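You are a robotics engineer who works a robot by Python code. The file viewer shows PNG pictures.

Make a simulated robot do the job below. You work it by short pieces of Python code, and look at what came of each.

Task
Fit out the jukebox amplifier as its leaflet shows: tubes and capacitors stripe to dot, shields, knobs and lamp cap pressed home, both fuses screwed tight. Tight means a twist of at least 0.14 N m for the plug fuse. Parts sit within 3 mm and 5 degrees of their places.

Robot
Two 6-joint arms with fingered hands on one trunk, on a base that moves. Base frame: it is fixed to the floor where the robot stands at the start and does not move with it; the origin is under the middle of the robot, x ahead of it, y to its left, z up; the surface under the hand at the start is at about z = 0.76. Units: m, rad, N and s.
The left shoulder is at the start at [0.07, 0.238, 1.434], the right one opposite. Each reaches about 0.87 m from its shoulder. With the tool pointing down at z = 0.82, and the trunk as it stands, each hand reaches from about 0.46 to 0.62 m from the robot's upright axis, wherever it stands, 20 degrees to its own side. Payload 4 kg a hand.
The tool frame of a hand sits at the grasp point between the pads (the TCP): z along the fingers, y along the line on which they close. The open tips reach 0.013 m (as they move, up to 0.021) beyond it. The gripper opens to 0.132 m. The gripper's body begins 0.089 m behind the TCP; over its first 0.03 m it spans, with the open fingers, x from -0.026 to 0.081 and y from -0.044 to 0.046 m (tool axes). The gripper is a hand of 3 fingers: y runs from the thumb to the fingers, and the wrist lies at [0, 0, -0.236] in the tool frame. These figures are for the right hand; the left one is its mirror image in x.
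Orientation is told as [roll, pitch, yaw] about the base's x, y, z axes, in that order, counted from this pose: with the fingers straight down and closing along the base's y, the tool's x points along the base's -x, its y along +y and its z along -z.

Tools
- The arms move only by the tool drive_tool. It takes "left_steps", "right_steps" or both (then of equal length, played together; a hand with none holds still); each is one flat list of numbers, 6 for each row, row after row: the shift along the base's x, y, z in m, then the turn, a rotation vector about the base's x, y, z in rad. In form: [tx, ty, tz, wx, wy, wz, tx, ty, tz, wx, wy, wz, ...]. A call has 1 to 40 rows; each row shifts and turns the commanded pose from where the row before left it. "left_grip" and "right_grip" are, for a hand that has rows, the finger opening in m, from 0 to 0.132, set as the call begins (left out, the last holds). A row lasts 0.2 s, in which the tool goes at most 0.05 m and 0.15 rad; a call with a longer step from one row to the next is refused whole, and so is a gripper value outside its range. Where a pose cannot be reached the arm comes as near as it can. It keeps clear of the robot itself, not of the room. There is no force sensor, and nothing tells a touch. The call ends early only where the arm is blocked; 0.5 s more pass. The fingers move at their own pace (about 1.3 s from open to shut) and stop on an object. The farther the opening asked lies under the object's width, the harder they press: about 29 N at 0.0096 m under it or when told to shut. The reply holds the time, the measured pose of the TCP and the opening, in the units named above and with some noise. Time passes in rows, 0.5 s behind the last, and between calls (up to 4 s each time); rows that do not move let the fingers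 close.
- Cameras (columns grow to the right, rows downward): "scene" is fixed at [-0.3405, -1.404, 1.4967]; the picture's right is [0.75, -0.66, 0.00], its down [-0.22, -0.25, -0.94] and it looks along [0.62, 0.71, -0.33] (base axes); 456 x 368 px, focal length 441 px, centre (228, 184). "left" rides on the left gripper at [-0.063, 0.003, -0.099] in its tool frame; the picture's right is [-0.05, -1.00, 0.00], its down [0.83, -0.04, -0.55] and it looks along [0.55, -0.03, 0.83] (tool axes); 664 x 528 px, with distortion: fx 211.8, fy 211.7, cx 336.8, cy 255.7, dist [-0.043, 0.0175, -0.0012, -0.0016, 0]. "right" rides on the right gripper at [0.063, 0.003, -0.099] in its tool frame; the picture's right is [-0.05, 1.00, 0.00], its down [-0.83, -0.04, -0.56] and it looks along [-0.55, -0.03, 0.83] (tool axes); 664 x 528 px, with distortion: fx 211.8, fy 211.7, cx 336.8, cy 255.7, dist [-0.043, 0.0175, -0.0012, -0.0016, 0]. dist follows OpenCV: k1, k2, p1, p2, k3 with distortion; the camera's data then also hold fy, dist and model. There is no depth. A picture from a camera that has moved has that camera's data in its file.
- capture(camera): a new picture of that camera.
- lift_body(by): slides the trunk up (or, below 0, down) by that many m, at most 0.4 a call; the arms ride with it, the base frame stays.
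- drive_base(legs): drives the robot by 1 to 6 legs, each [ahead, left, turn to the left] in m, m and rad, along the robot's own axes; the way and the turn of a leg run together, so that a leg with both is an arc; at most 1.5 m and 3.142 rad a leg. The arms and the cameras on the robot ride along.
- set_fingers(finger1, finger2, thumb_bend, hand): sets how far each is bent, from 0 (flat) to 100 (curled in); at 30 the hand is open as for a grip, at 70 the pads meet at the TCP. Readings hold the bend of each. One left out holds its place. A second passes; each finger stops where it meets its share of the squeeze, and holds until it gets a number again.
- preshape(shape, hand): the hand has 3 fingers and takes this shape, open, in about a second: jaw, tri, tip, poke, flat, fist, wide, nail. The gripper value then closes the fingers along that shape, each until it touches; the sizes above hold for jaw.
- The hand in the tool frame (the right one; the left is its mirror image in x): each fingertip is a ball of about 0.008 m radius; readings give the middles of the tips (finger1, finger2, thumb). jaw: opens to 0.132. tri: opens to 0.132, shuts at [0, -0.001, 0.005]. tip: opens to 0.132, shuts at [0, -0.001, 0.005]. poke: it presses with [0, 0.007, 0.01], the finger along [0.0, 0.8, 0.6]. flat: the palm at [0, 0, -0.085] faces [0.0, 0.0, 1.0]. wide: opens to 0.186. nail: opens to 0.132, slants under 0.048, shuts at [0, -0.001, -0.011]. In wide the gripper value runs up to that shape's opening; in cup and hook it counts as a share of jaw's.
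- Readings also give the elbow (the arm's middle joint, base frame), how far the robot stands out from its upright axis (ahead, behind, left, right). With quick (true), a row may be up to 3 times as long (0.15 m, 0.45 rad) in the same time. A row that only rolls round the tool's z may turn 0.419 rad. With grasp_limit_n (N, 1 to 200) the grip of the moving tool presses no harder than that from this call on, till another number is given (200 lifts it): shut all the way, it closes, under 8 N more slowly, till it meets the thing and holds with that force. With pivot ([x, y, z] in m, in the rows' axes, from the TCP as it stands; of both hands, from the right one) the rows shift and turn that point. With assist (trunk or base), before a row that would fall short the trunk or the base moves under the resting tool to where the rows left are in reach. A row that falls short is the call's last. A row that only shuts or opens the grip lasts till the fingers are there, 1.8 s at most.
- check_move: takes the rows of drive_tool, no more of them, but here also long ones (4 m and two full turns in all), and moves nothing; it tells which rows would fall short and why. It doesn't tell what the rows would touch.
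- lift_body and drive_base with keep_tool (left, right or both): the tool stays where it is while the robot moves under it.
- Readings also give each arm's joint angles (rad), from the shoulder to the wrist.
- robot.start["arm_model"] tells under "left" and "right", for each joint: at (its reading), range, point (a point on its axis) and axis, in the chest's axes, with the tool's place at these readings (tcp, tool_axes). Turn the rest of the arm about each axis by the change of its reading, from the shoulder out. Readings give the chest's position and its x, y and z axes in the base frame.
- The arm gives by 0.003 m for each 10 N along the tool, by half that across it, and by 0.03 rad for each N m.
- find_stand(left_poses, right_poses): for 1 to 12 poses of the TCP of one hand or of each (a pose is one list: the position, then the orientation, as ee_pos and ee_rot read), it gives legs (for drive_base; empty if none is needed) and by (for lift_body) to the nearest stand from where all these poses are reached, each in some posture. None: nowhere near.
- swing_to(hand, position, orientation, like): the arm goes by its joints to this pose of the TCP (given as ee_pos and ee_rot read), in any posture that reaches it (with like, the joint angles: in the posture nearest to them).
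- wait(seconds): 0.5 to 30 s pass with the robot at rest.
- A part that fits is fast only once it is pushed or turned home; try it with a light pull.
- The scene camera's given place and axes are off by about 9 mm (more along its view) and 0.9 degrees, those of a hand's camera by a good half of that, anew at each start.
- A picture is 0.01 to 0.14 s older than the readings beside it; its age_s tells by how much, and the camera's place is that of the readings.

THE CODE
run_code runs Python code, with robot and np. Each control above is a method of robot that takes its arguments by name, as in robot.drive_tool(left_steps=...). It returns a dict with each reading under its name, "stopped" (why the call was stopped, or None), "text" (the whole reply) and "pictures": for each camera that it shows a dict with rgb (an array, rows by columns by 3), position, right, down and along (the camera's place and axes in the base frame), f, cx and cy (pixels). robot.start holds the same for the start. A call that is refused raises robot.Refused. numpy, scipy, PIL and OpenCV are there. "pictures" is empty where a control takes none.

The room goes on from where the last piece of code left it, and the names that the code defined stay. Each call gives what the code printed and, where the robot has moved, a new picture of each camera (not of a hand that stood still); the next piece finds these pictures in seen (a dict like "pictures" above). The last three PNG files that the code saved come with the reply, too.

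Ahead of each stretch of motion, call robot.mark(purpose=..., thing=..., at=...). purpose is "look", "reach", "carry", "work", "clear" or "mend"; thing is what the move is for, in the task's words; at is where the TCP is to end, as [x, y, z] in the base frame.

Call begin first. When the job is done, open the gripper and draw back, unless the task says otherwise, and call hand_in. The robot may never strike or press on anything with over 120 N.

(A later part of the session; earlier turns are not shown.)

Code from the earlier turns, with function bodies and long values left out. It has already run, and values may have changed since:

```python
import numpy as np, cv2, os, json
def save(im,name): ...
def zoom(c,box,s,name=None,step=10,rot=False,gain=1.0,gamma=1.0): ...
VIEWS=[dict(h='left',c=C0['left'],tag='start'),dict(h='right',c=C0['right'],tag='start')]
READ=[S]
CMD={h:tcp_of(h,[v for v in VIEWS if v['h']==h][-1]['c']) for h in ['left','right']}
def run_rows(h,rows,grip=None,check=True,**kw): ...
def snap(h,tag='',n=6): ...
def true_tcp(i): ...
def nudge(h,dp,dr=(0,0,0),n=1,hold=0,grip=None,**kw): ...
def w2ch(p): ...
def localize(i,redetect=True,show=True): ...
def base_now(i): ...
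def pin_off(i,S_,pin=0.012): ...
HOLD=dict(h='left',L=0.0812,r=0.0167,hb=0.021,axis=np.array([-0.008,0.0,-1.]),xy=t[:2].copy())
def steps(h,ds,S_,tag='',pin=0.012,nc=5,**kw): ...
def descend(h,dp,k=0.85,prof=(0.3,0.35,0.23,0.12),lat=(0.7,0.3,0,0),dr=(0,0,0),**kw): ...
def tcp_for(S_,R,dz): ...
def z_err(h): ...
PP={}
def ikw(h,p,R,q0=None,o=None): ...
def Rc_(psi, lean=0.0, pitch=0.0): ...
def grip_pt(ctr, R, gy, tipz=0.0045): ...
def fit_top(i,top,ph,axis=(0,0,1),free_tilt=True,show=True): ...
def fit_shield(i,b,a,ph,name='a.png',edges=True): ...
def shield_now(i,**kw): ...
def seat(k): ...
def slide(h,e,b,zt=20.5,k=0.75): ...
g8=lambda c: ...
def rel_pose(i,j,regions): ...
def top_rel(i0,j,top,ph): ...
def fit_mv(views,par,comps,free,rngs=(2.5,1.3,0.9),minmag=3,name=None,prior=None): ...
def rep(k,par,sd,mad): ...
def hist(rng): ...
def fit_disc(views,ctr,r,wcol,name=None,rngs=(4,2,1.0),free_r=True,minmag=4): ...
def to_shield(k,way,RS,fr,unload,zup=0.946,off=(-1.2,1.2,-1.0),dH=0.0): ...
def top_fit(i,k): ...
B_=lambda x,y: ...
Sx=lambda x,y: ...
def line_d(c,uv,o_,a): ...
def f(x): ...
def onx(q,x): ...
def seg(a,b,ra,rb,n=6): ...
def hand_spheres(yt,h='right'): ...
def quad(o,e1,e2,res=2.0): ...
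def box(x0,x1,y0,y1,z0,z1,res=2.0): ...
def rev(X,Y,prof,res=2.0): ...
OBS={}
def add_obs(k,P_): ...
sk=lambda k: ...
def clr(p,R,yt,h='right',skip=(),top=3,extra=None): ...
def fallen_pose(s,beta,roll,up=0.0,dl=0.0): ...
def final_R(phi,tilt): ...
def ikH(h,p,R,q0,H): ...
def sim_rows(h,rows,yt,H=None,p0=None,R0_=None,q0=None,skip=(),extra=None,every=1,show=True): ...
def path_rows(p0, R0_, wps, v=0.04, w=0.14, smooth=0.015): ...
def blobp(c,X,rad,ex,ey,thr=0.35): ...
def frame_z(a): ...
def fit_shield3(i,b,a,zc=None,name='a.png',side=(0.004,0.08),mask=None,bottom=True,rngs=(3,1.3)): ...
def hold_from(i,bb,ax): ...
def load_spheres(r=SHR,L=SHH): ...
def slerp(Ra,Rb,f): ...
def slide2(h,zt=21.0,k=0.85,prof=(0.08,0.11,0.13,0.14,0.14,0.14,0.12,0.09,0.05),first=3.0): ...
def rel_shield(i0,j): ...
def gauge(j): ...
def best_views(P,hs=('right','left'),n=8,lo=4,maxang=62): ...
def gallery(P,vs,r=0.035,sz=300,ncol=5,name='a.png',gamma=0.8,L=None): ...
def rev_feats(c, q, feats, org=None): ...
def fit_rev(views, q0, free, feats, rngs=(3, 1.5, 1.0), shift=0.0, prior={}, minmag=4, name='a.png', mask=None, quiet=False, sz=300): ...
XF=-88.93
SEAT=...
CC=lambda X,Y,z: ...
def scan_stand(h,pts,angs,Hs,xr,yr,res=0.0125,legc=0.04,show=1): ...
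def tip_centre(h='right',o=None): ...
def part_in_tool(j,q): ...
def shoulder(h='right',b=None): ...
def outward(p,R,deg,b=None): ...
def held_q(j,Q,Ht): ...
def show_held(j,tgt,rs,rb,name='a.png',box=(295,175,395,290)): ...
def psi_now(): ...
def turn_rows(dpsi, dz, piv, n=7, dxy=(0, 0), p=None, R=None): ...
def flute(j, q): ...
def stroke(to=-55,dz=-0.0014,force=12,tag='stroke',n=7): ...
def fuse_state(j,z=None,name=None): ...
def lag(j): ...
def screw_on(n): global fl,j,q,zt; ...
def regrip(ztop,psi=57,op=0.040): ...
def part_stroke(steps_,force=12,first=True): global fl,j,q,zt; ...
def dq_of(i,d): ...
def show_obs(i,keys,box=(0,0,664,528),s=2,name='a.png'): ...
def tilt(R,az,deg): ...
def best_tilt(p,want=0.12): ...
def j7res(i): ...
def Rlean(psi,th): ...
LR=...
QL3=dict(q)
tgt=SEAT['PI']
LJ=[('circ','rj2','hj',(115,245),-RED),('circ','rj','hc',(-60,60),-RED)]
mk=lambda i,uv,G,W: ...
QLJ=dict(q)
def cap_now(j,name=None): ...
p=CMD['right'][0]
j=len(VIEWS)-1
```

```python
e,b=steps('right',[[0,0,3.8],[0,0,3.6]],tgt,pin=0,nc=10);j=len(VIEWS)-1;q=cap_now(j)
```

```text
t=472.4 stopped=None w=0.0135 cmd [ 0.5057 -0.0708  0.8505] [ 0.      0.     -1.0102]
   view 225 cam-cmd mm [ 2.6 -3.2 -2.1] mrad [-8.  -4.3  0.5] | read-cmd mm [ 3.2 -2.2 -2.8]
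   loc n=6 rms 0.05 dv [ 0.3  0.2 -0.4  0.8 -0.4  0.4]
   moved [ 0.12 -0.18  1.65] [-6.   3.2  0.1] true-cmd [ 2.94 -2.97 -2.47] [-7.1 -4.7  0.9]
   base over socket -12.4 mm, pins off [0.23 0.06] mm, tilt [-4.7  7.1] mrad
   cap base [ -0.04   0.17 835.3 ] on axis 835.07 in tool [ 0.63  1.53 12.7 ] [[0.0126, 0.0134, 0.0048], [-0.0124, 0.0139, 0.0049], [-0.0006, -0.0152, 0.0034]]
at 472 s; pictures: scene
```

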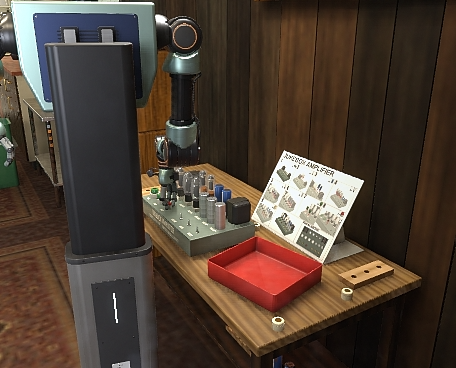

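```python
p=CMD['right'][0];robot.mark(purpose='clear',thing='lamp cap',at=[float(p[0]),float(p[1]),0.89])
run_rows('right',np.zeros((1,6)),grip=0.032,check=False)
snap('right','released lamp',10);localize(-1);j=len(VIEWS)-1;q=cap_now(j,'a.png')
qq=fit_rev([j],dict(QL3,x=tgt[0],y=tgt[1],z=0.835,tx=0.,ty=0.),['x','y','z'],LR[:4],rngs=(2,1.0),name=None,minmag=3);print(tgt)
save(np.hstack([zoom(VIEWS[i]['c'],(305,195,385,280),6,gamma=0.8) for i in (224,j-1,j)]),'b.png')
```

```text
t=473.8 stopped=None w=0.0316 cmd [ 0.5057 -0.0708  0.8505] [ 0.      0.     -1.0102]
   view 226 cam-cmd mm [ 3.2 -1.7 -2. ] mrad [-3.5 -5.5  0.2] | read-cmd mm [ 2.2 -1.5 -1.5]
   loc n=6 rms 0.03 dv [-0.9  0.4  0.2  0.  -0.2  1.1]
   cap base [ -0.03   0.11 835.05] on axis 834.93 in tool [-1.16  1.19 13.61] [[0.0119, 0.024, 0.0055], [-0.0114, 0.026, 0.0055], [-0.0001, -0.0251, 0.0043]]
   x 509.52(0.18) y -71.93(0.33) z 836.75(0.64) | mad 0.17 [20] 
[ 0.50972579 -0.0726748   0.8471    ]
at 474 s; pictures: scene, right, a.png, b.png
```

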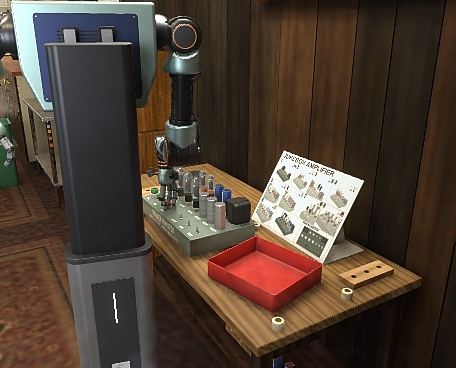

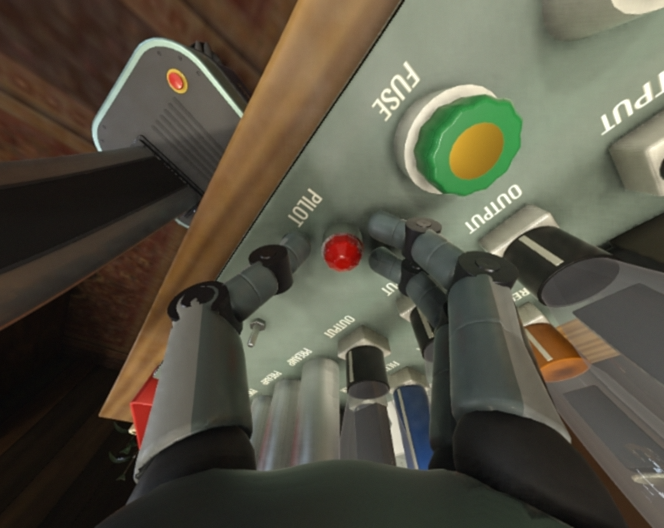

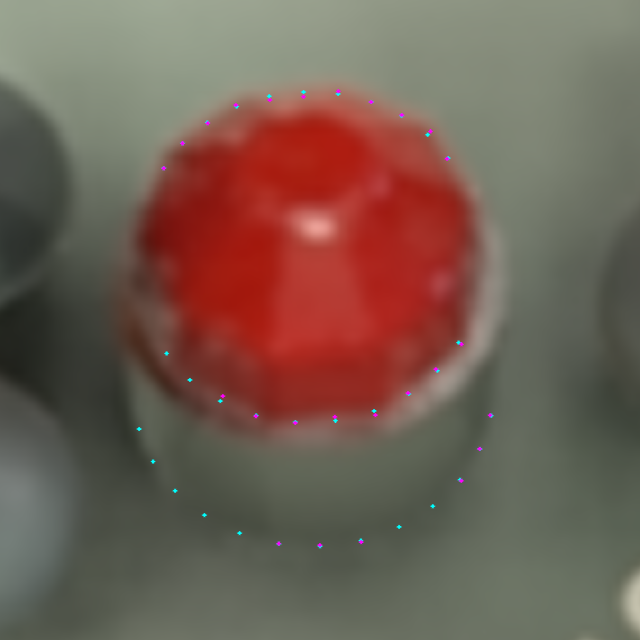

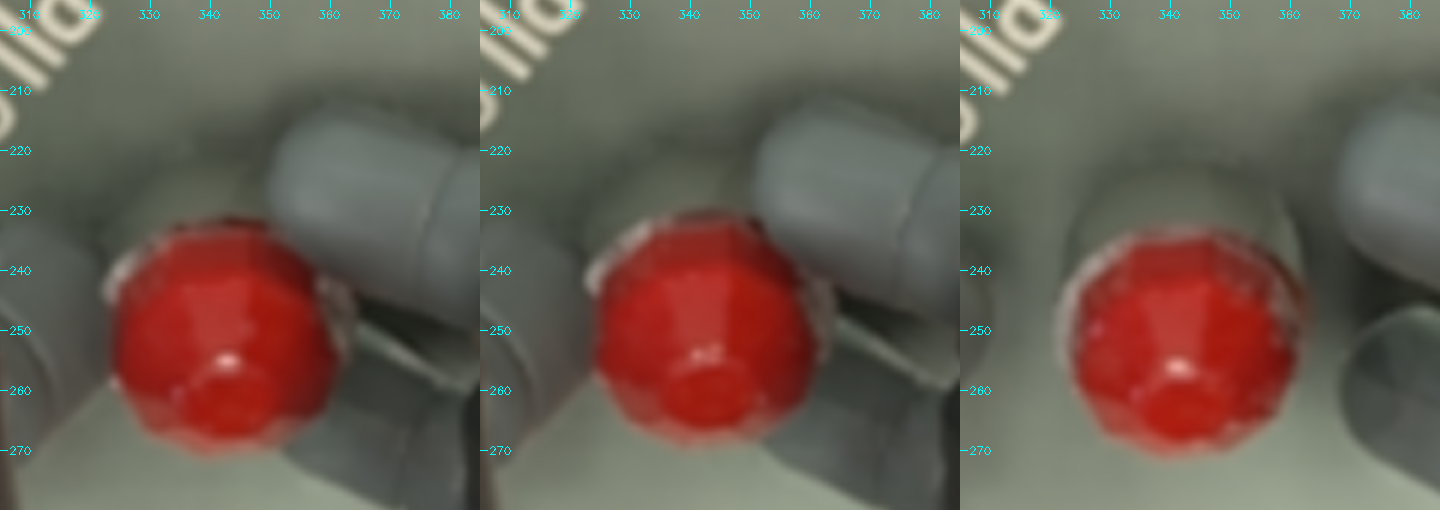

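```python
add_obs('PI',rev(XF,42.68,[(12,831),(12,848),(10,854),(0,858)]))
gallery(np.r_[PP['knob2'][:2],0.773],[156,157,165,166,167,85,84,93,158,92],r=0.025,name='a.png')
gallery(np.r_[PP['knob3'][:2],0.773],[192,215,217,39,216],r=0.025,name='b.png')
YEL=np.array([0.3,0.3,-1.0])
```

```text
at 474 s; pictures: a.png, b.png
```

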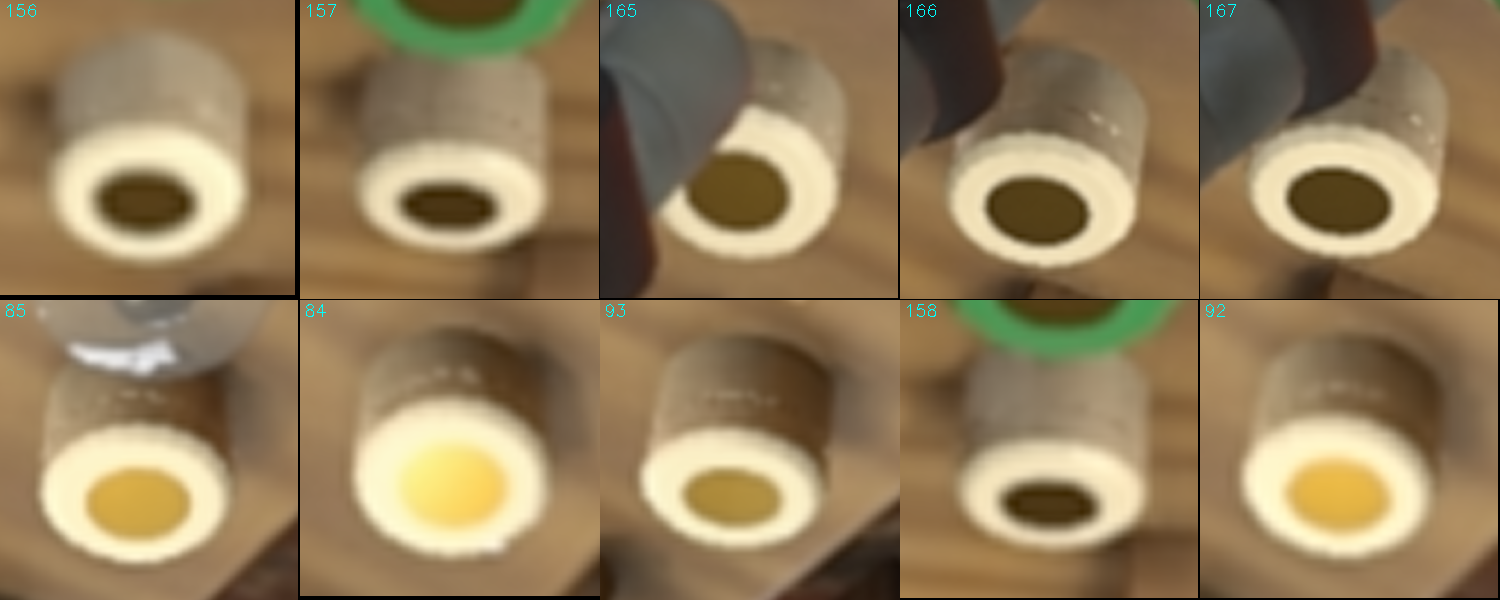

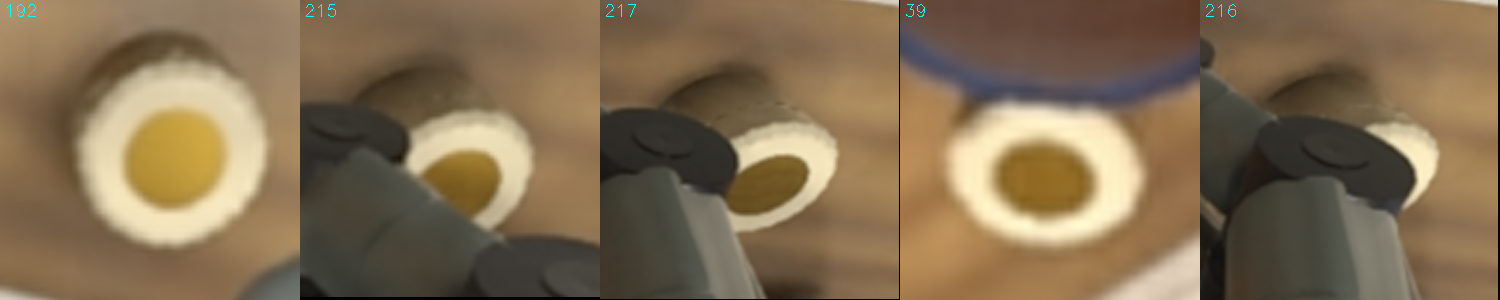

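```python
BL=(0,0,1.0)
KZ=[('circ','rd',0,None,BL),('circ','rh','-dz',(100,260),(0,0,-1.0)),('circ','rh','-dz',(-70,70),(0,0,-1.0)),('side','rh','-dz-0.002',-0.011),('circ','rb','-H',(-60,60))]
q0=dict(x=PP['knob2'][0],y=PP['knob2'][1],z=0.7845,rd=0.0085,rh=0.0157,dz=0.0015,rb=0.015,H=0.0235,tx=0.,ty=0.)
QK=fit_rev([156,166,167,84,93,92,157,85],q0,['x','y','z','rd','rh','dz','rb','H'],KZ,rngs=(4,2,1.2),shift=1.0,name='a.png',minmag=3,mask=lambda i,uv,G,W:(G<4)|(i not in (157,85)))
K2=np.array([QK['x'],QK['y'],QK['z']])
q=fit_rev([192,39,217],dict(QK,x=PP['knob3'][0],y=PP['knob3'][1],z=0.7845),['x','y','z'],KZ[:3],rngs=(4,2,1.2),shift=1.0,name='b.png',minmag=3);K3=np.array([q['x'],q['y'],q['z']]);print(w2ch(K3)*1e3)
q=fit_rev([156,157],dict(QK,x=PP['knob1'][0],y=PP['knob1'][1],z=0.7845),['x','y'],KZ[:1],rngs=(6,3,1.2),shift=1.0,name=None,minmag=3);K1=np.array([q['x'],q['y'],q['z']]);print(w2ch(K1)*1e3)
for psi in (-190,-180,-170,-160,-150):
    R=Rc_(psi);g=grip_pt(K3-[0,0,0.003],R,0.0015)
    print(psi,[min(min(x for x in clr(g+[0,0,z],R,29,skip=('knob3',),top=4) if x[1]==k or k==0 and x[1]!='table') for z in (0,0.02,0.05)) for k in (0,)],clr(g,R,29,skip=('knob3',),top=4),ikw('right',g,R,np.array([0,0.6,0,1,0.7,-1,2.3]))[0].round(2))
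```

```text
x 625.13(0.24) y -810.60(0.21) z 784.68(0.27) rd 8.51(0.02) rh 15.86(0.03) dz 2.03(0.05) rb 16.14(0.17) H 22.79(0.25) | mad 0.11 [76, 74, 70, 71, 74, 73, 64, 63] [-0.2  0.1 -0.1  1.9 -0.3 -0.  -0.2 -0.5 -1.5 -1.5 -0.6  0.   0.1 -0.3 -1.9  0.4]
   x 738.78(0.27) y -319.21(0.33) z 784.03(0.31) | mad 0.11 [58, 58, 45] [-0.  -0.7 -0.2  0.  -0.8  0. ]
[ 179.07390653 -160.83472724  784.03169942]
   x 373.12(0.29) y -773.53(0.18) | mad 0.12 [32, 22] [-0.3  8.   0.1 10.4]
[-103.0819623  -671.22391184  784.5       ]
-190 [(11.4, 'trR', 'box')] [(7.5, 'table', 'f10'), (11.4, 'trR', 'box'), (18.7, 'leaflet', 'cam'), (24.7, 'chassis', 'f21')] [-0.2   0.65  0.    1.05  0.8  -0.98  2.69]
-180 [(12.1, 'trR', 'box')] [(7.5, 'table', 'f10'), (12.1, 'trR', 'box'), (18.9, 'leaflet', 'cam'), (33.0, 'chassis', 'f21')] [-0.2   0.65  0.    1.05  0.8  -0.98  2.51]
-170 [(10.9, 'trR', 'box')] [(7.5, 'table', 'f10'), (10.9, 'trR', 'box'), (16.9, 'leaflet', 'f10'), (36.0, 'chassis', 'th1')] [-0.2   0.65  0.    1.05  0.8  -0.98  2.34]
-160 [(10.8, 'trR', 'box')] [(7.5, 'table', 'f10'), (10.8, 'trR', 'box'), (13.4, 'leaflet', 'f10'), (27.2, 'chassis', 'th1')] [-0.2   0.65  0.    1.05  0.8  -0.98  2.17]
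-150 [(10.4, 'leaflet', 'f10')] [(7.5, 'table', 'f10'), (10.4, 'leaflet', 'f10'), (11.7, 'trR', 'box'), (19.0, 'chassis', 'th1')] [-0.2   0.65  0.    1.05  0.8  -0.98  1.99]
at 474 s; pictures: a.png, b.png
```

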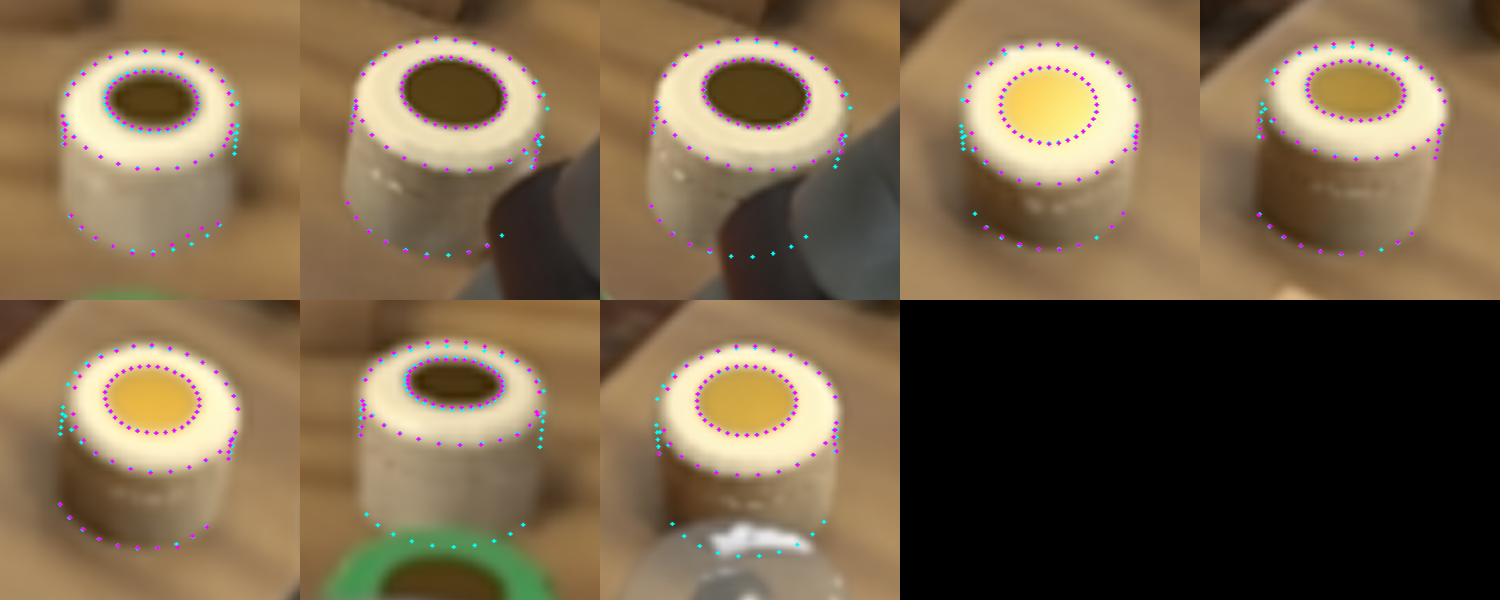

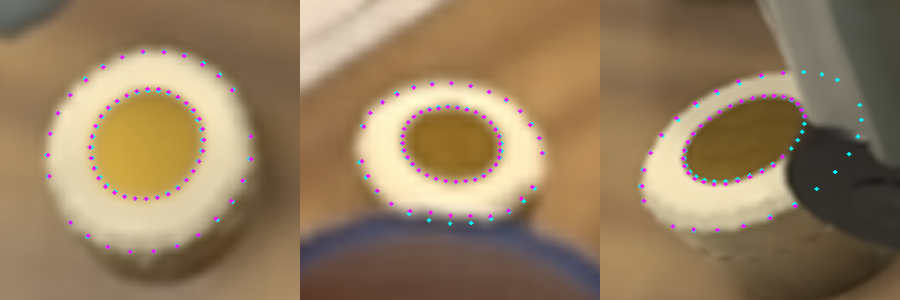

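```python
RK=Rc_(-178);gK=grip_pt(K3-[0,0,0.0045],RK,0.0015);off=np.array([0.002,-0.003,-0.0008])
p0,R0_=CMD['right'];hov=gK+[0,0,0.042]-off
rows=path_rows(p0,R0_,[(p0+[0,0,0.04],R0_),(CC(-110,-20,0.925),R0_),(CC(-84,-100,0.968),Rc_(-60)),(CC(20,-133,0.973),Rc_(-104)),(CC(162,-124,0.965),tilt(Rc_(-164),-90,5)),(CC(186,-142,0.922),tilt(RK,-90,3)),(hov+[0.002,0,0.04],RK),(hov,RK)],v=0.038,w=0.14,smooth=0.02)
t=robot.check_move(right_steps=[float(x) for x in rows.ravel()])['text'];print(len(rows),t)
_=sim_rows('right',rows,29,every=2)
if 'every row' in t:
    robot.mark(purpose='reach',thing='knob',at=[float(x) for x in gK])
    run_rows('right',rows[:2],grip=0.032,check=False) if False else None
```

```text
25 every row is in reach
right fingertips at the last pose, as now bent (base frame): [[0.747, -0.343, 0.815], [0.724, -0.341, 0.815], [0.742, -0.293, 0.816]]
0 [-93.  44. 871.] [-0.03 -0.03  1.58 -0.03 -1.54  0.58] dq 0.07  [(14.0, 'PI', 'f20'), (16.5, 'U2', 'f10')]
2 [-106.   -5.  917.] [-0.2  -0.04  1.88 -0.04 -1.68  0.57] dq 0.15  [(35.7, 'O3', 'f21'), (45.5, 'O4', 'f21')]
4 [-94. -69. 951.] [-0.38  0.1   2.14  0.1  -1.75  0.77] dq 0.14  [(37.5, 'O4', 'f20'), (45.8, 'P1', 'f20')]
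6 [ -64. -106.  969.] [-0.49  0.38  2.24  0.34 -1.7   1.18] dq 0.22  [(37.9, 'P1', 'f20'), (45.8, 'P2', 'f20')]
8 [ -27. -118.  971.] [-0.55  0.66  2.21  0.56 -1.56  1.6 ] dq 0.21  [(37.3, 'P1', 'f10'), (37.3, 'P2', 'f20')]
10 [  11. -130.  973.] [-0.63  0.95  2.17  0.74 -1.35  1.99] dq 0.19  [(39.7, 'P2', 'th0'), (42.5, 'P1', 'th0')]
12 [  49. -131.  971.] [-0.65  1.1   2.09  0.86 -1.24  2.27] dq 0.12  [(35.9, 'F2', 'f10'), (41.5, 'P1', 'th0')]
14 [  87. -129.  969.] [-0.61  1.16  1.99  0.95 -1.21  2.47] dq 0.09  [(31.7, 'F2', 'th0'), (42.1, 'trR', 'f20')]
16 [ 124. -126.  967.] [-0.55  1.17  1.86  1.03 -1.22  2.63] dq 0.07  [(30.4, 'F2', 'th0'), (41.6, 'trR', 'f20')]
18 [ 162. -125.  963.] [-0.46  1.13  1.72  1.06 -1.26  2.76] dq 0.07  [(51.2, 'trR', 'f20'), (56.2, 'F2', 'th0')]
20 [ 185. -144.  913.] [-0.44  1.01  1.55  1.01 -1.16  2.83] dq 0.09  [(45.2, 'trR', 'f20'), (74.7, 'F2', 'th0')]
22 [ 177. -157.  839.] [-0.35  0.8   1.34  0.88 -1.06  2.66] dq 0.13  [(34.0, 'trR', 'f22'), (36.5, 'chassis', 'f20')]
24 [ 177. -157.  822.] [-0.31  0.75  1.26  0.85 -1.05  2.61] dq 0.01  [(21.3, 'trR', 'box'), (30.0, 'knob3', 'f10')]
worst (14.0, 'PI', 'f20', 0)
at 474 s; pictures: scene
```

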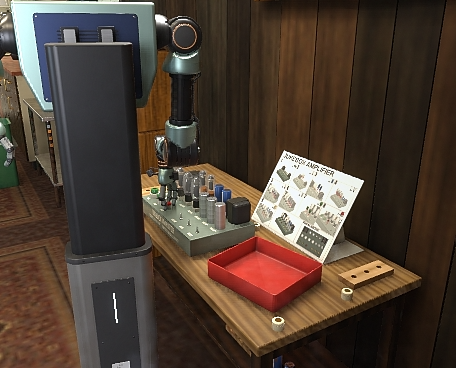

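```python
run_rows('right',rows,grip=0.044)
snap('right','hover knob3',10);j=len(VIEWS)-1
q=fit_rev([j],dict(QK,x=K3[0],y=K3[1],z=0.7842),['x','y'],KZ[:3],rngs=(5,3,1.2),name='a.png',minmag=3);q2=fit_rev([j],q,['x','y','z'],KZ[:3],rngs=(1.2,),name=None,minmag=3)
p,R=true_tcp(j);g=grip_pt(np.array([q['x'],q['y'],q['z']-0.0045]),RK,0.0015);dp=g-p;print(dp*1e3)
```

```text
t=479.3 stopped=None w=0.0429 cmd [ 0.737  -0.3147  0.8223] [0.     0.     3.0041]
   view 227 cam-cmd mm [ 2.3 -3.3 -2.6] mrad [-5.8  1.1  1.4] | read-cmd mm [ 1.3 -4.7 -1.8]
   x 738.93(0.08) y -318.74(0.08) | mad 0.32 [58] 
   x 739.52(0.28) y -318.78(0.07) z 785.72(0.58) | mad 0.24 [57] 
[ -0.17811854   0.73555698 -39.99928046]
at 479 s; pictures: scene, right, a.png
```

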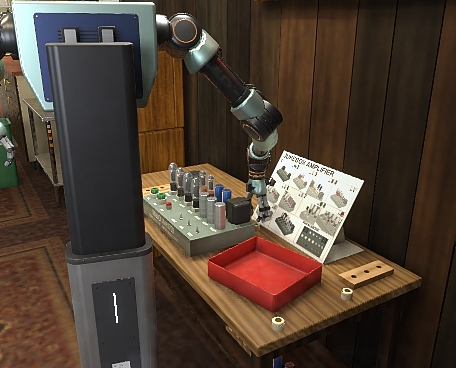

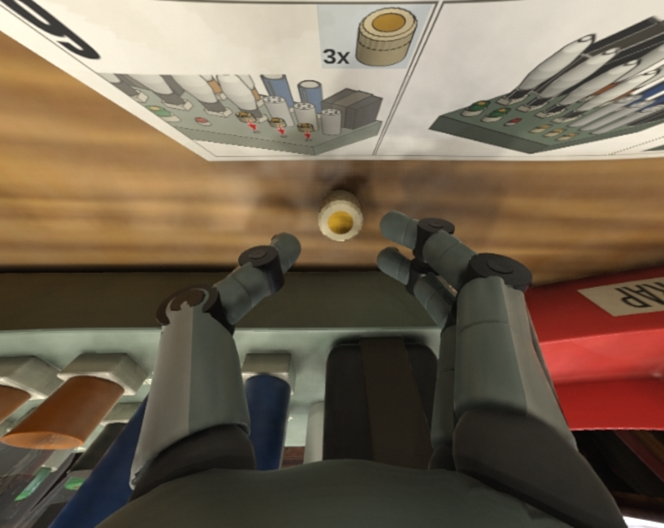

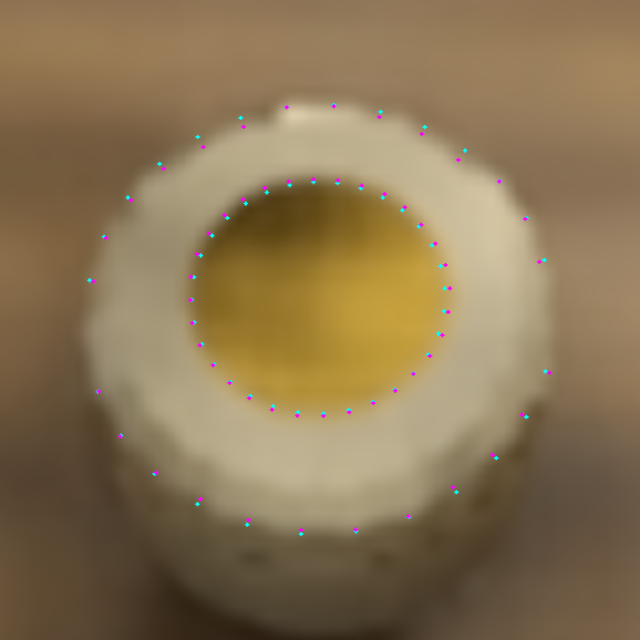

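```python
save(zoom(VIEWS[j]['c'],(90,0,450,170),4),'b.png')
descend('right',dp,k=0.7)
snap('right','pre knob3',10);j=len(VIEWS)-1
q=fit_rev([j],q,['x','y','z'],KZ[:1],rngs=(5,3,1.2),name=None,minmag=3,prior=dict(z=0.0003));print('top in tool',(part_in_tool(j,q)*1e3).round(2))
qq=fit_rev([j],dict(q,z=0.7842),['x','y','rd','rh','dz','rb'],KZ,rngs=(3,1.5,1.2),name='a.png',minmag=2.5);print('top in tool',(part_in_tool(j,qq)*1e3).round(2))
```

```text
t=480.5 stopped=None w=0.0429 cmd [ 0.7369 -0.3142  0.7823] [0.     0.     3.0041]
   view 228 cam-cmd mm [ 3.  -3.7 -1.3] mrad [-4.9  3.2 -0.9] | read-cmd mm [ 3.7 -4.8 -1.8]
   x 740.17(0.22) y -318.39(0.04) z 786.93(0.33) | mad 0.10 [32] 
top in tool [ 0.39  0.41 -5.88]
   x 738.34(0.04) y -318.16(0.03) rd 8.76(0.03) rh 15.66(0.05) dz 2.06(0.13) rb 16.16(0.08) | mad 0.12 [72] 
top in tool [-1.45  0.43 -3.15]
at 480 s; pictures: scene, right, b.png, a.png
```

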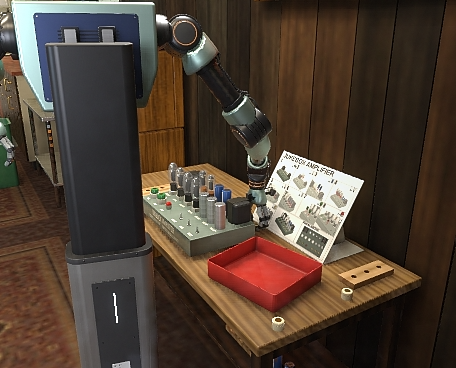

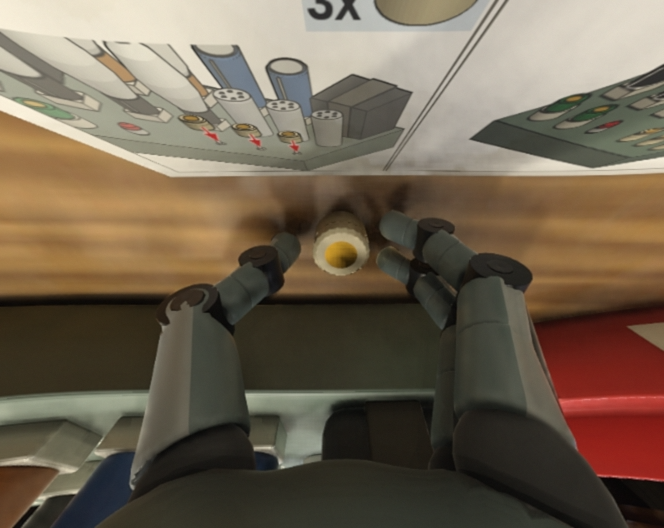

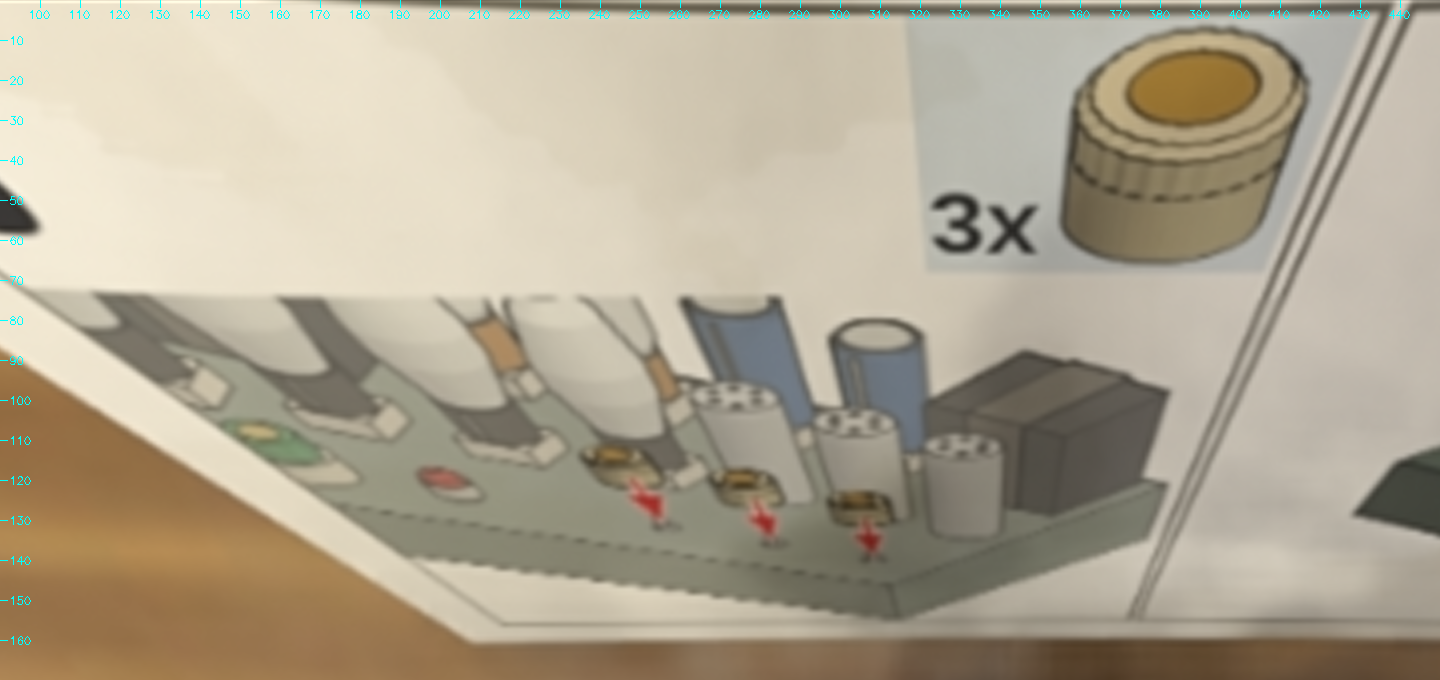

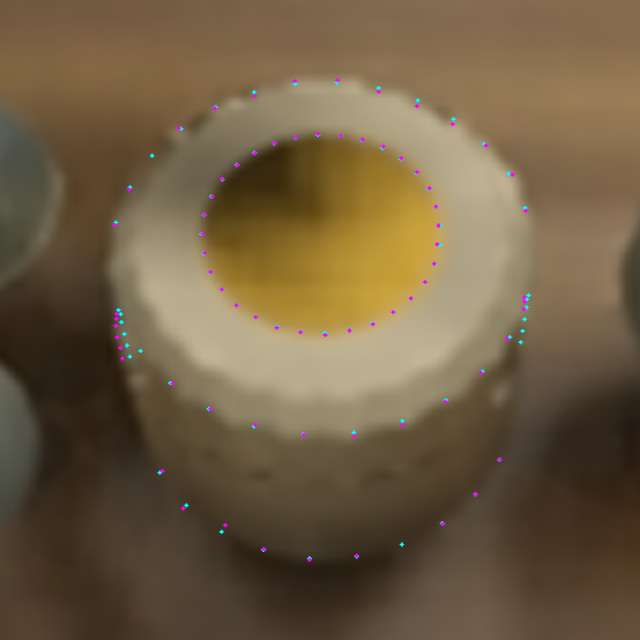

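```python
QK2=dict(qq)
nudge('right',RK@[-0.0010,-0.0009,0.0012],grip=0.0,grasp_limit_n=16,hold=3)
snap('right','grip knob3',10);j=len(VIEWS)-1
KH=[KZ[0],('circ','rh','-dz',(140,220),(0,0,-1.0)),('circ','rh','-dz',(-50,50),(0,0,-1.0)),('circ','rb','-H',(-40,40))]
q=fit_rev([j],QK2,['x','y','z'],KH,rngs=(4,2,1.2),name='a.png',minmag=2.5,prior=dict(z=0.0005));tt=part_in_tool(j,q)
q_=fit_rev([j],q,['x','y','z','tx','ty'],KH,rngs=(1.2,),name=None,minmag=2.5,prior=dict(z=0.0005))
print('top in tool',(tt*1e3).round(2),(tip_centre()*1e3).round(2),READ[-1]['right_fingertips'])
OBS.pop('knob3');KHt=0.023;HOLD.update(xy=tt[:2],L=tt[2]+KHt,axis=np.array([0,0,-1.]))
tgt=SEAT['V'];RU=Rc_(-35);ERR=np.array([0.0027,-0.003,-0.0018]);hov=tcp_for(tgt,RU,0.007)-ERR
p0,R0_=CMD['right']
rows=path_rows(p0,R0_,[(p0+[0,0,0.02],RK),(p0+[0.002,0,0.085],RK),(CC(186,-142,0.925),tilt(RK,-90,3)),(CC(162,-122,0.972),tilt(Rc_(-164),-90,7)),(CC(20,-133,0.98),Rc_(-100)),(CC(-80,-105,0.972),Rc_(-48)),(CC(-100,-78,0.93),RU),(hov+[-0.002,-0.001,0.014],RU),(hov,RU)],v=0.038,w=0.14,smooth=0.02)
rows=np.r_[[rows[0]*0.35],[rows[0]*0.65],rows[1:]]
t=robot.check_move(right_steps=[float(x) for x in rows.ravel()])['text'];print(len(rows),t)
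_=sim_rows('right',rows,22,extra=load_spheres(0.016,0.023),every=2)
print(clr(tcp_for(tgt,RU,-0.018),RU,30,skip=('V',),top=4))
```

```text
t=481.7 stopped=None w=0.0243 cmd [ 0.736  -0.3132  0.7811] [0.     0.     3.0041]
   view 229 cam-cmd mm [ 2.9 -2.9 -0.9] mrad [-5.3  0.2 -0.5] | read-cmd mm [ 2.2 -3.  -2.2]
   x 739.96(0.15) y -316.99(0.04) z 785.79(0.24) | mad 0.11 [55] 
   x 739.85(0.10) y -316.97(0.04) z 785.61(0.17) tx 16.51(3.26) ty -3.66(6.03) | mad 0.08 [55] 
top in tool [ 1.15  0.75 -5.54] [ 0.42  1.04 21.96] [[0.0115, 0.02, 0.0046], [-0.0125, 0.0188, 0.0058], [-0.0005, -0.0209, 0.0039]]
27 every row is in reach
right fingertips at the last pose, as now bent (base frame): [[0.496, -0.16, 0.871], [0.512, -0.178, 0.871], [0.475, -0.198, 0.872]]
0 [ 175. -155.  788.] [-0.21  0.65  1.1   0.78 -1.    2.52] dq 0.04  [(8.3, 'trR', 'box'), (14.7, 'table', 'f10')]
2 [ 176. -155.  838.] [-0.34  0.78  1.33  0.86 -1.07  2.66] dq 0.17  [(32.9, 'trR', 'f22'), (35.2, 'chassis', 'f20')]
4 [ 184. -145.  910.] [-0.44  1.    1.55  1.   -1.16  2.83] dq 0.10  [(43.7, 'trR', 'f20'), (73.7, 'F2', 'th1')]
6 [ 166. -125.  964.] [-0.41  1.09  1.7   1.04 -1.34  2.77] dq 0.10  [(51.3, 'trR', 'load'), (59.7, 'F2', 'load')]
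8 [ 133. -124.  974.] [-0.48  1.13  1.84  1.02 -1.32  2.64] dq 0.07  [(39.7, 'F2', 'load'), (45.6, 'trR', 'load')]
10 [  99. -127.  976.] [-0.56  1.15  1.96  0.97 -1.27  2.49] dq 0.08  [(33.2, 'F2', 'load'), (45.3, 'trR', 'load')]
12 [  64. -130.  977.] [-0.62  1.14  2.07  0.9  -1.26  2.32] dq 0.09  [(35.5, 'F2', 'load'), (46.3, 'trR', 'load')]
14 [  30. -132.  979.] [-0.65  1.07  2.16  0.82 -1.28  2.11] dq 0.11  [(41.3, 'P2', 'load'), (44.6, 'F2', 'load')]
16 [  -1. -127.  978.] [-0.6   0.87  2.21  0.7  -1.44  1.78] dq 0.18  [(39.9, 'P2', 'load'), (40.0, 'P1', 'load')]
18 [ -31. -119.  976.] [-0.54  0.64  2.23  0.54 -1.59  1.41] dq 0.19  [(37.8, 'P1', 'load'), (38.3, 'P2', 'load')]
20 [ -61. -110.  974.] [-0.5   0.42  2.25  0.37 -1.71  1.02] dq 0.20  [(43.3, 'P1', 'f20'), (49.4, 'P2', 'f20')]
22 [-88. -94. 955.] [-0.45  0.17  2.19  0.16 -1.73  0.59] dq 0.23  [(43.3, 'P1', 'f20'), (51.7, 'O4', 'f21')]
24 [-94. -69. 894.] [-0.37  0.07  1.95  0.06 -1.58  0.38] dq 0.14  [(22.8, 'O4', 'f21'), (25.4, 'V', 'load')]
26 [-92. -66. 878.] [-0.36  0.07  1.89  0.07 -1.53  0.38] dq 0.01  [(10.7, 'V', 'load'), (17.9, 'O4', 'f21')]
worst (8.3, 'trR', 'box', 0)
[(7.8, 'chassis', 'f10'), (11.6, 'O4', 'f21'), (28.7, 'B', 'th0'), (39.2, 'P1', 'f22')]
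at 482 s; pictures: scene, right, a.png
```

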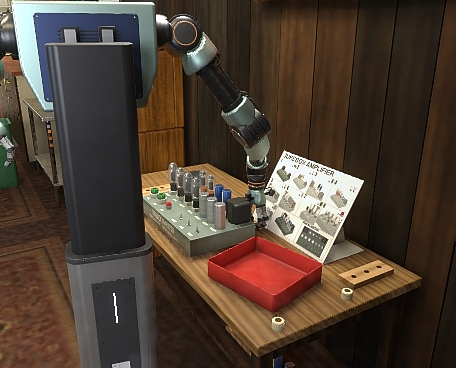

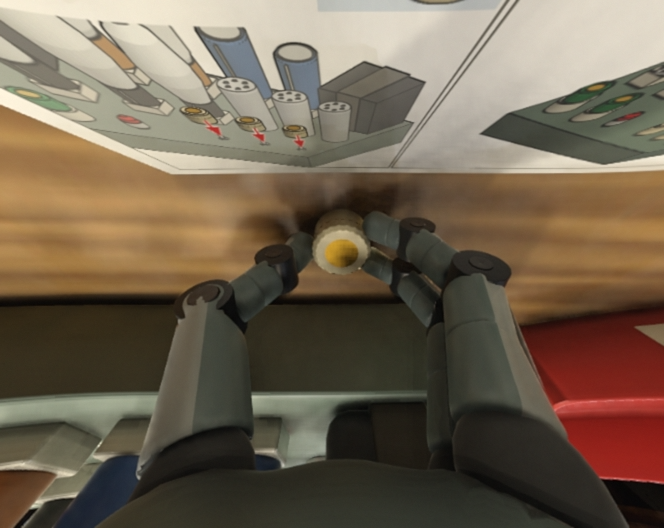

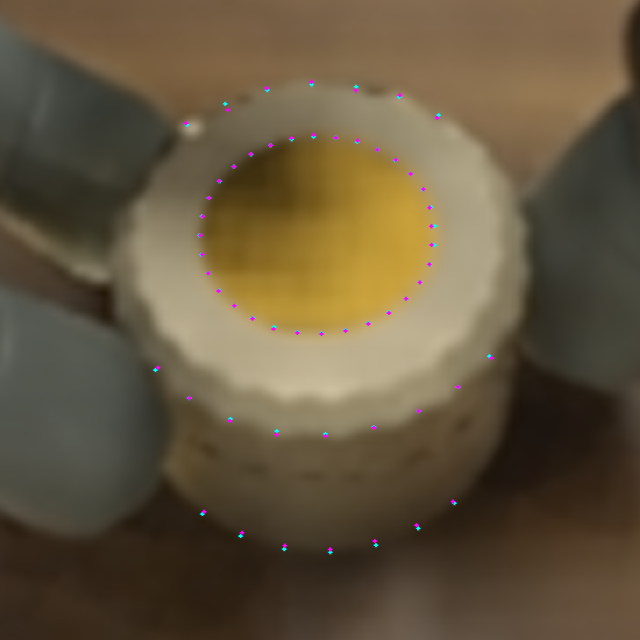

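```python
HOLD.update(xy=np.array([0.0002,0.0008]),L=0.0186)
RU=Rc_(-12);hov=tcp_for(tgt,RU,0.007)-ERR
rows=path_rows(p0,R0_,[(p0+[0.001,0,0.02],RK),(p0+[0.004,0,0.085],RK),(CC(186,-142,0.925),tilt(RK,-90,3)),(CC(162,-122,0.972),tilt(Rc_(-162),-90,7)),(CC(20,-133,0.98),Rc_(-95)),(CC(-80,-105,0.972),Rc_(-40)),(CC(-100,-78,0.93),Rc_(-16)),(hov+[-0.002,-0.001,0.014],RU),(hov,RU)],v=0.038,w=0.14,smooth=0.02)
rows=np.r_[[rows[0]*0.35],[rows[0]*0.65],rows[1:]]
_=sim_rows('right',rows,22,extra=load_spheres(0.016,0.023),show=False);print(clr(tcp_for(tgt,RU,-0.018),RU,30,skip=('V',),top=4))
robot.mark(purpose='carry',thing='knob',at=[float(x) for x in tcp_for(tgt,RU,-0.016)])
run_rows('right',rows)
snap('right','hover V',10);localize(-1);j=len(VIEWS)-1;print(list(VIEWS[j].get('pts',{})))
e,b=pin_off(j,tgt,0);show_held(j,tgt,(0.003,),0.016,box=(300,185,390,285))
def knob_now(j,name=None,tilt_=False):
    b,a=base_now(j);t=b+a*KHt;q0=dict(QK2,x=t[0],y=t[1],z=t[2],tx=a[0],ty=a[1])
    q=fit_rev([j],q0,['x','y','z']+(['tx','ty'] if tilt_ else []),KH,rngs=(3,1.5,1.2),name=name,minmag=2.5,prior=dict(z=0.0002),quiet=not tilt_)
    qz=fit_rev([j],dict(q,x=tgt[0],y=tgt[1]),['z'],KH[:1],rngs=(3,1.5),name=None,quiet=True)
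    print('   knob top',((np.array([q['x'],q['y'],q['z']])-[tgt[0],tgt[1],0])*1e3).round(2),'on axis %.2f'%(qz['z']*1e3),'in tool',(part_in_tool(j,q)*1e3).round(2),'tips',(tip_centre()*1e3).round(1));return q
q=knob_now(j);q=knob_now(j,'b.png',True)
```

```text
worst (8.6, 'trR', 'box', 0)
[(8.9, 'chassis', 'f20'), (19.4, 'B', 'th0'), (28.7, 'O4', 'f21'), (48.9, 'P1', 'box')]
t=487.9 stopped=None w=0.0245 cmd [ 0.488  -0.1792  0.8792] [ 0.      0.     -0.3819]
   view 230 cam-cmd mm [ 1.7 -2.4 -2.2] mrad [-3.3 -5.7  0.8] | read-cmd mm [ 0.8 -3.7 -2.2]
   loc n=6 rms 0.09 dv [-0.3 -0.2 -0.5  0.  -0.1 -0.8]
['lO2', 'lP1', 'lPI', 'lV', 'lB', 'lT']
   base over socket 6.1 mm, pins off [-1.18  0.33] mm, tilt [-5.8  3.3] mrad
   knob top [ -2.05   1.19 882.26] on axis 879.11 in tool [ 1.17  1.25 -5.75] tips [ 0.4  1.6 21.5]
   x 488.71(0.11) y -180.12(0.05) z 882.25(0.18) tx -15.72(3.91) ty 20.60(6.25) | mad 0.08 [49] 
   knob top [ -2.06   1.21 882.25] on axis 878.88 in tool [ 1.19  1.27 -5.73] tips [ 0.4  1.6 21.5]
at 488 s; pictures: scene, right, a.png, b.png
```

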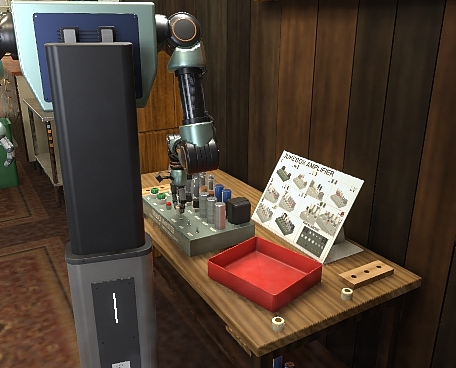

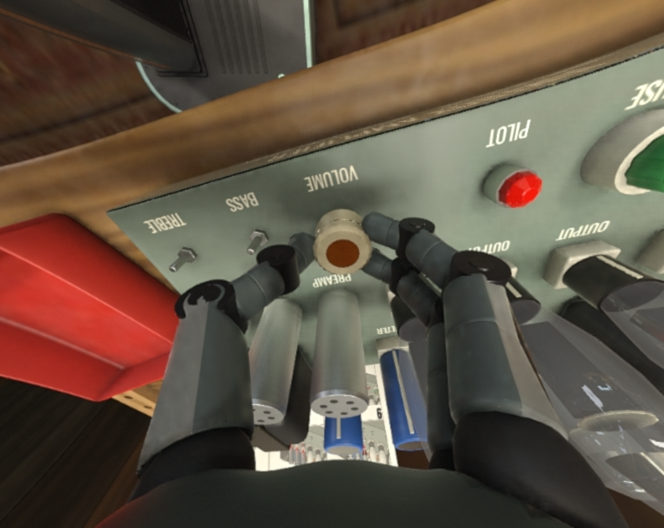

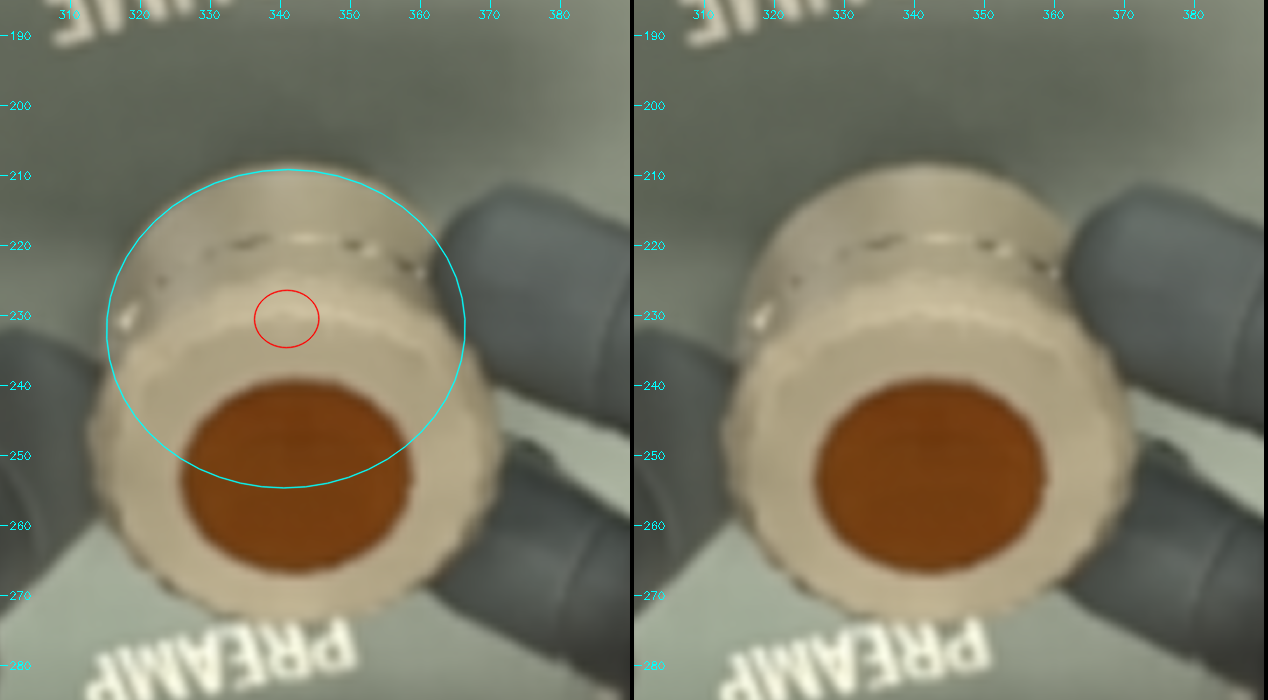

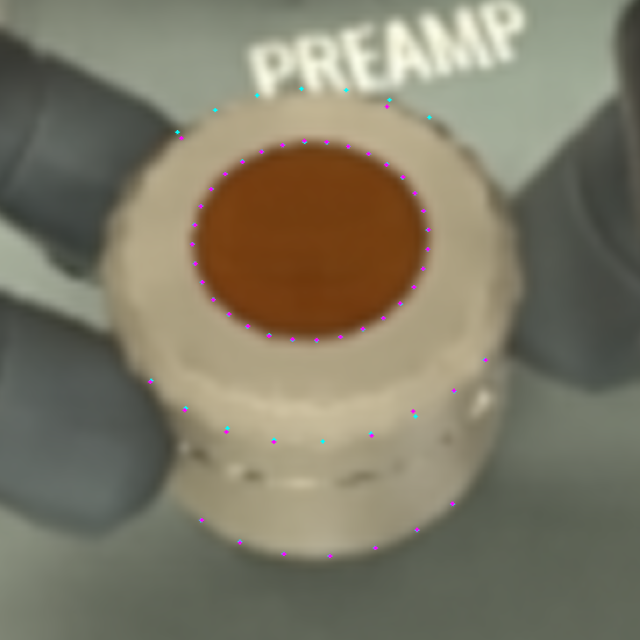

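```python
HOLD.update(xy=np.array([0.0007,0.0010]),L=0.018);e,b=pin_off(j,tgt,0)
e,b=steps('right',[[-e[0]*800,-e[1]*800,-2.8],[0,0,-2.2]],tgt,pin=0,nc=10);j=len(VIEWS)-1
```

```text
base over socket 6.7 mm, pins off [-1.57  0.71] mm, tilt [-5.8  3.3] mrad
t=488.7 stopped=None w=0.0245 cmd [ 0.4892 -0.1797  0.8742] [ 0.      0.     -0.3819]
   view 231 cam-cmd mm [ 1.1 -2.4 -2. ] mrad [-2.7 -5.  -1.5] | read-cmd mm [ 2.6 -3.2 -2.3]
   loc n=6 rms 0.09 dv [ 0.6 -0.3 -0.3 -0.2 -0.2  0.4]
   moved [ 1.58 -0.69 -4.68] [ 0.3  0.6 -1.1] true-cmd [ 1.75 -2.73 -2.35] [-2.9 -5.2 -1.1]
   base over socket 2.0 mm, pins off [0.01 0.03] mm, tilt [-5.2  2.9] mrad
at 489 s; pictures: scene, right
```

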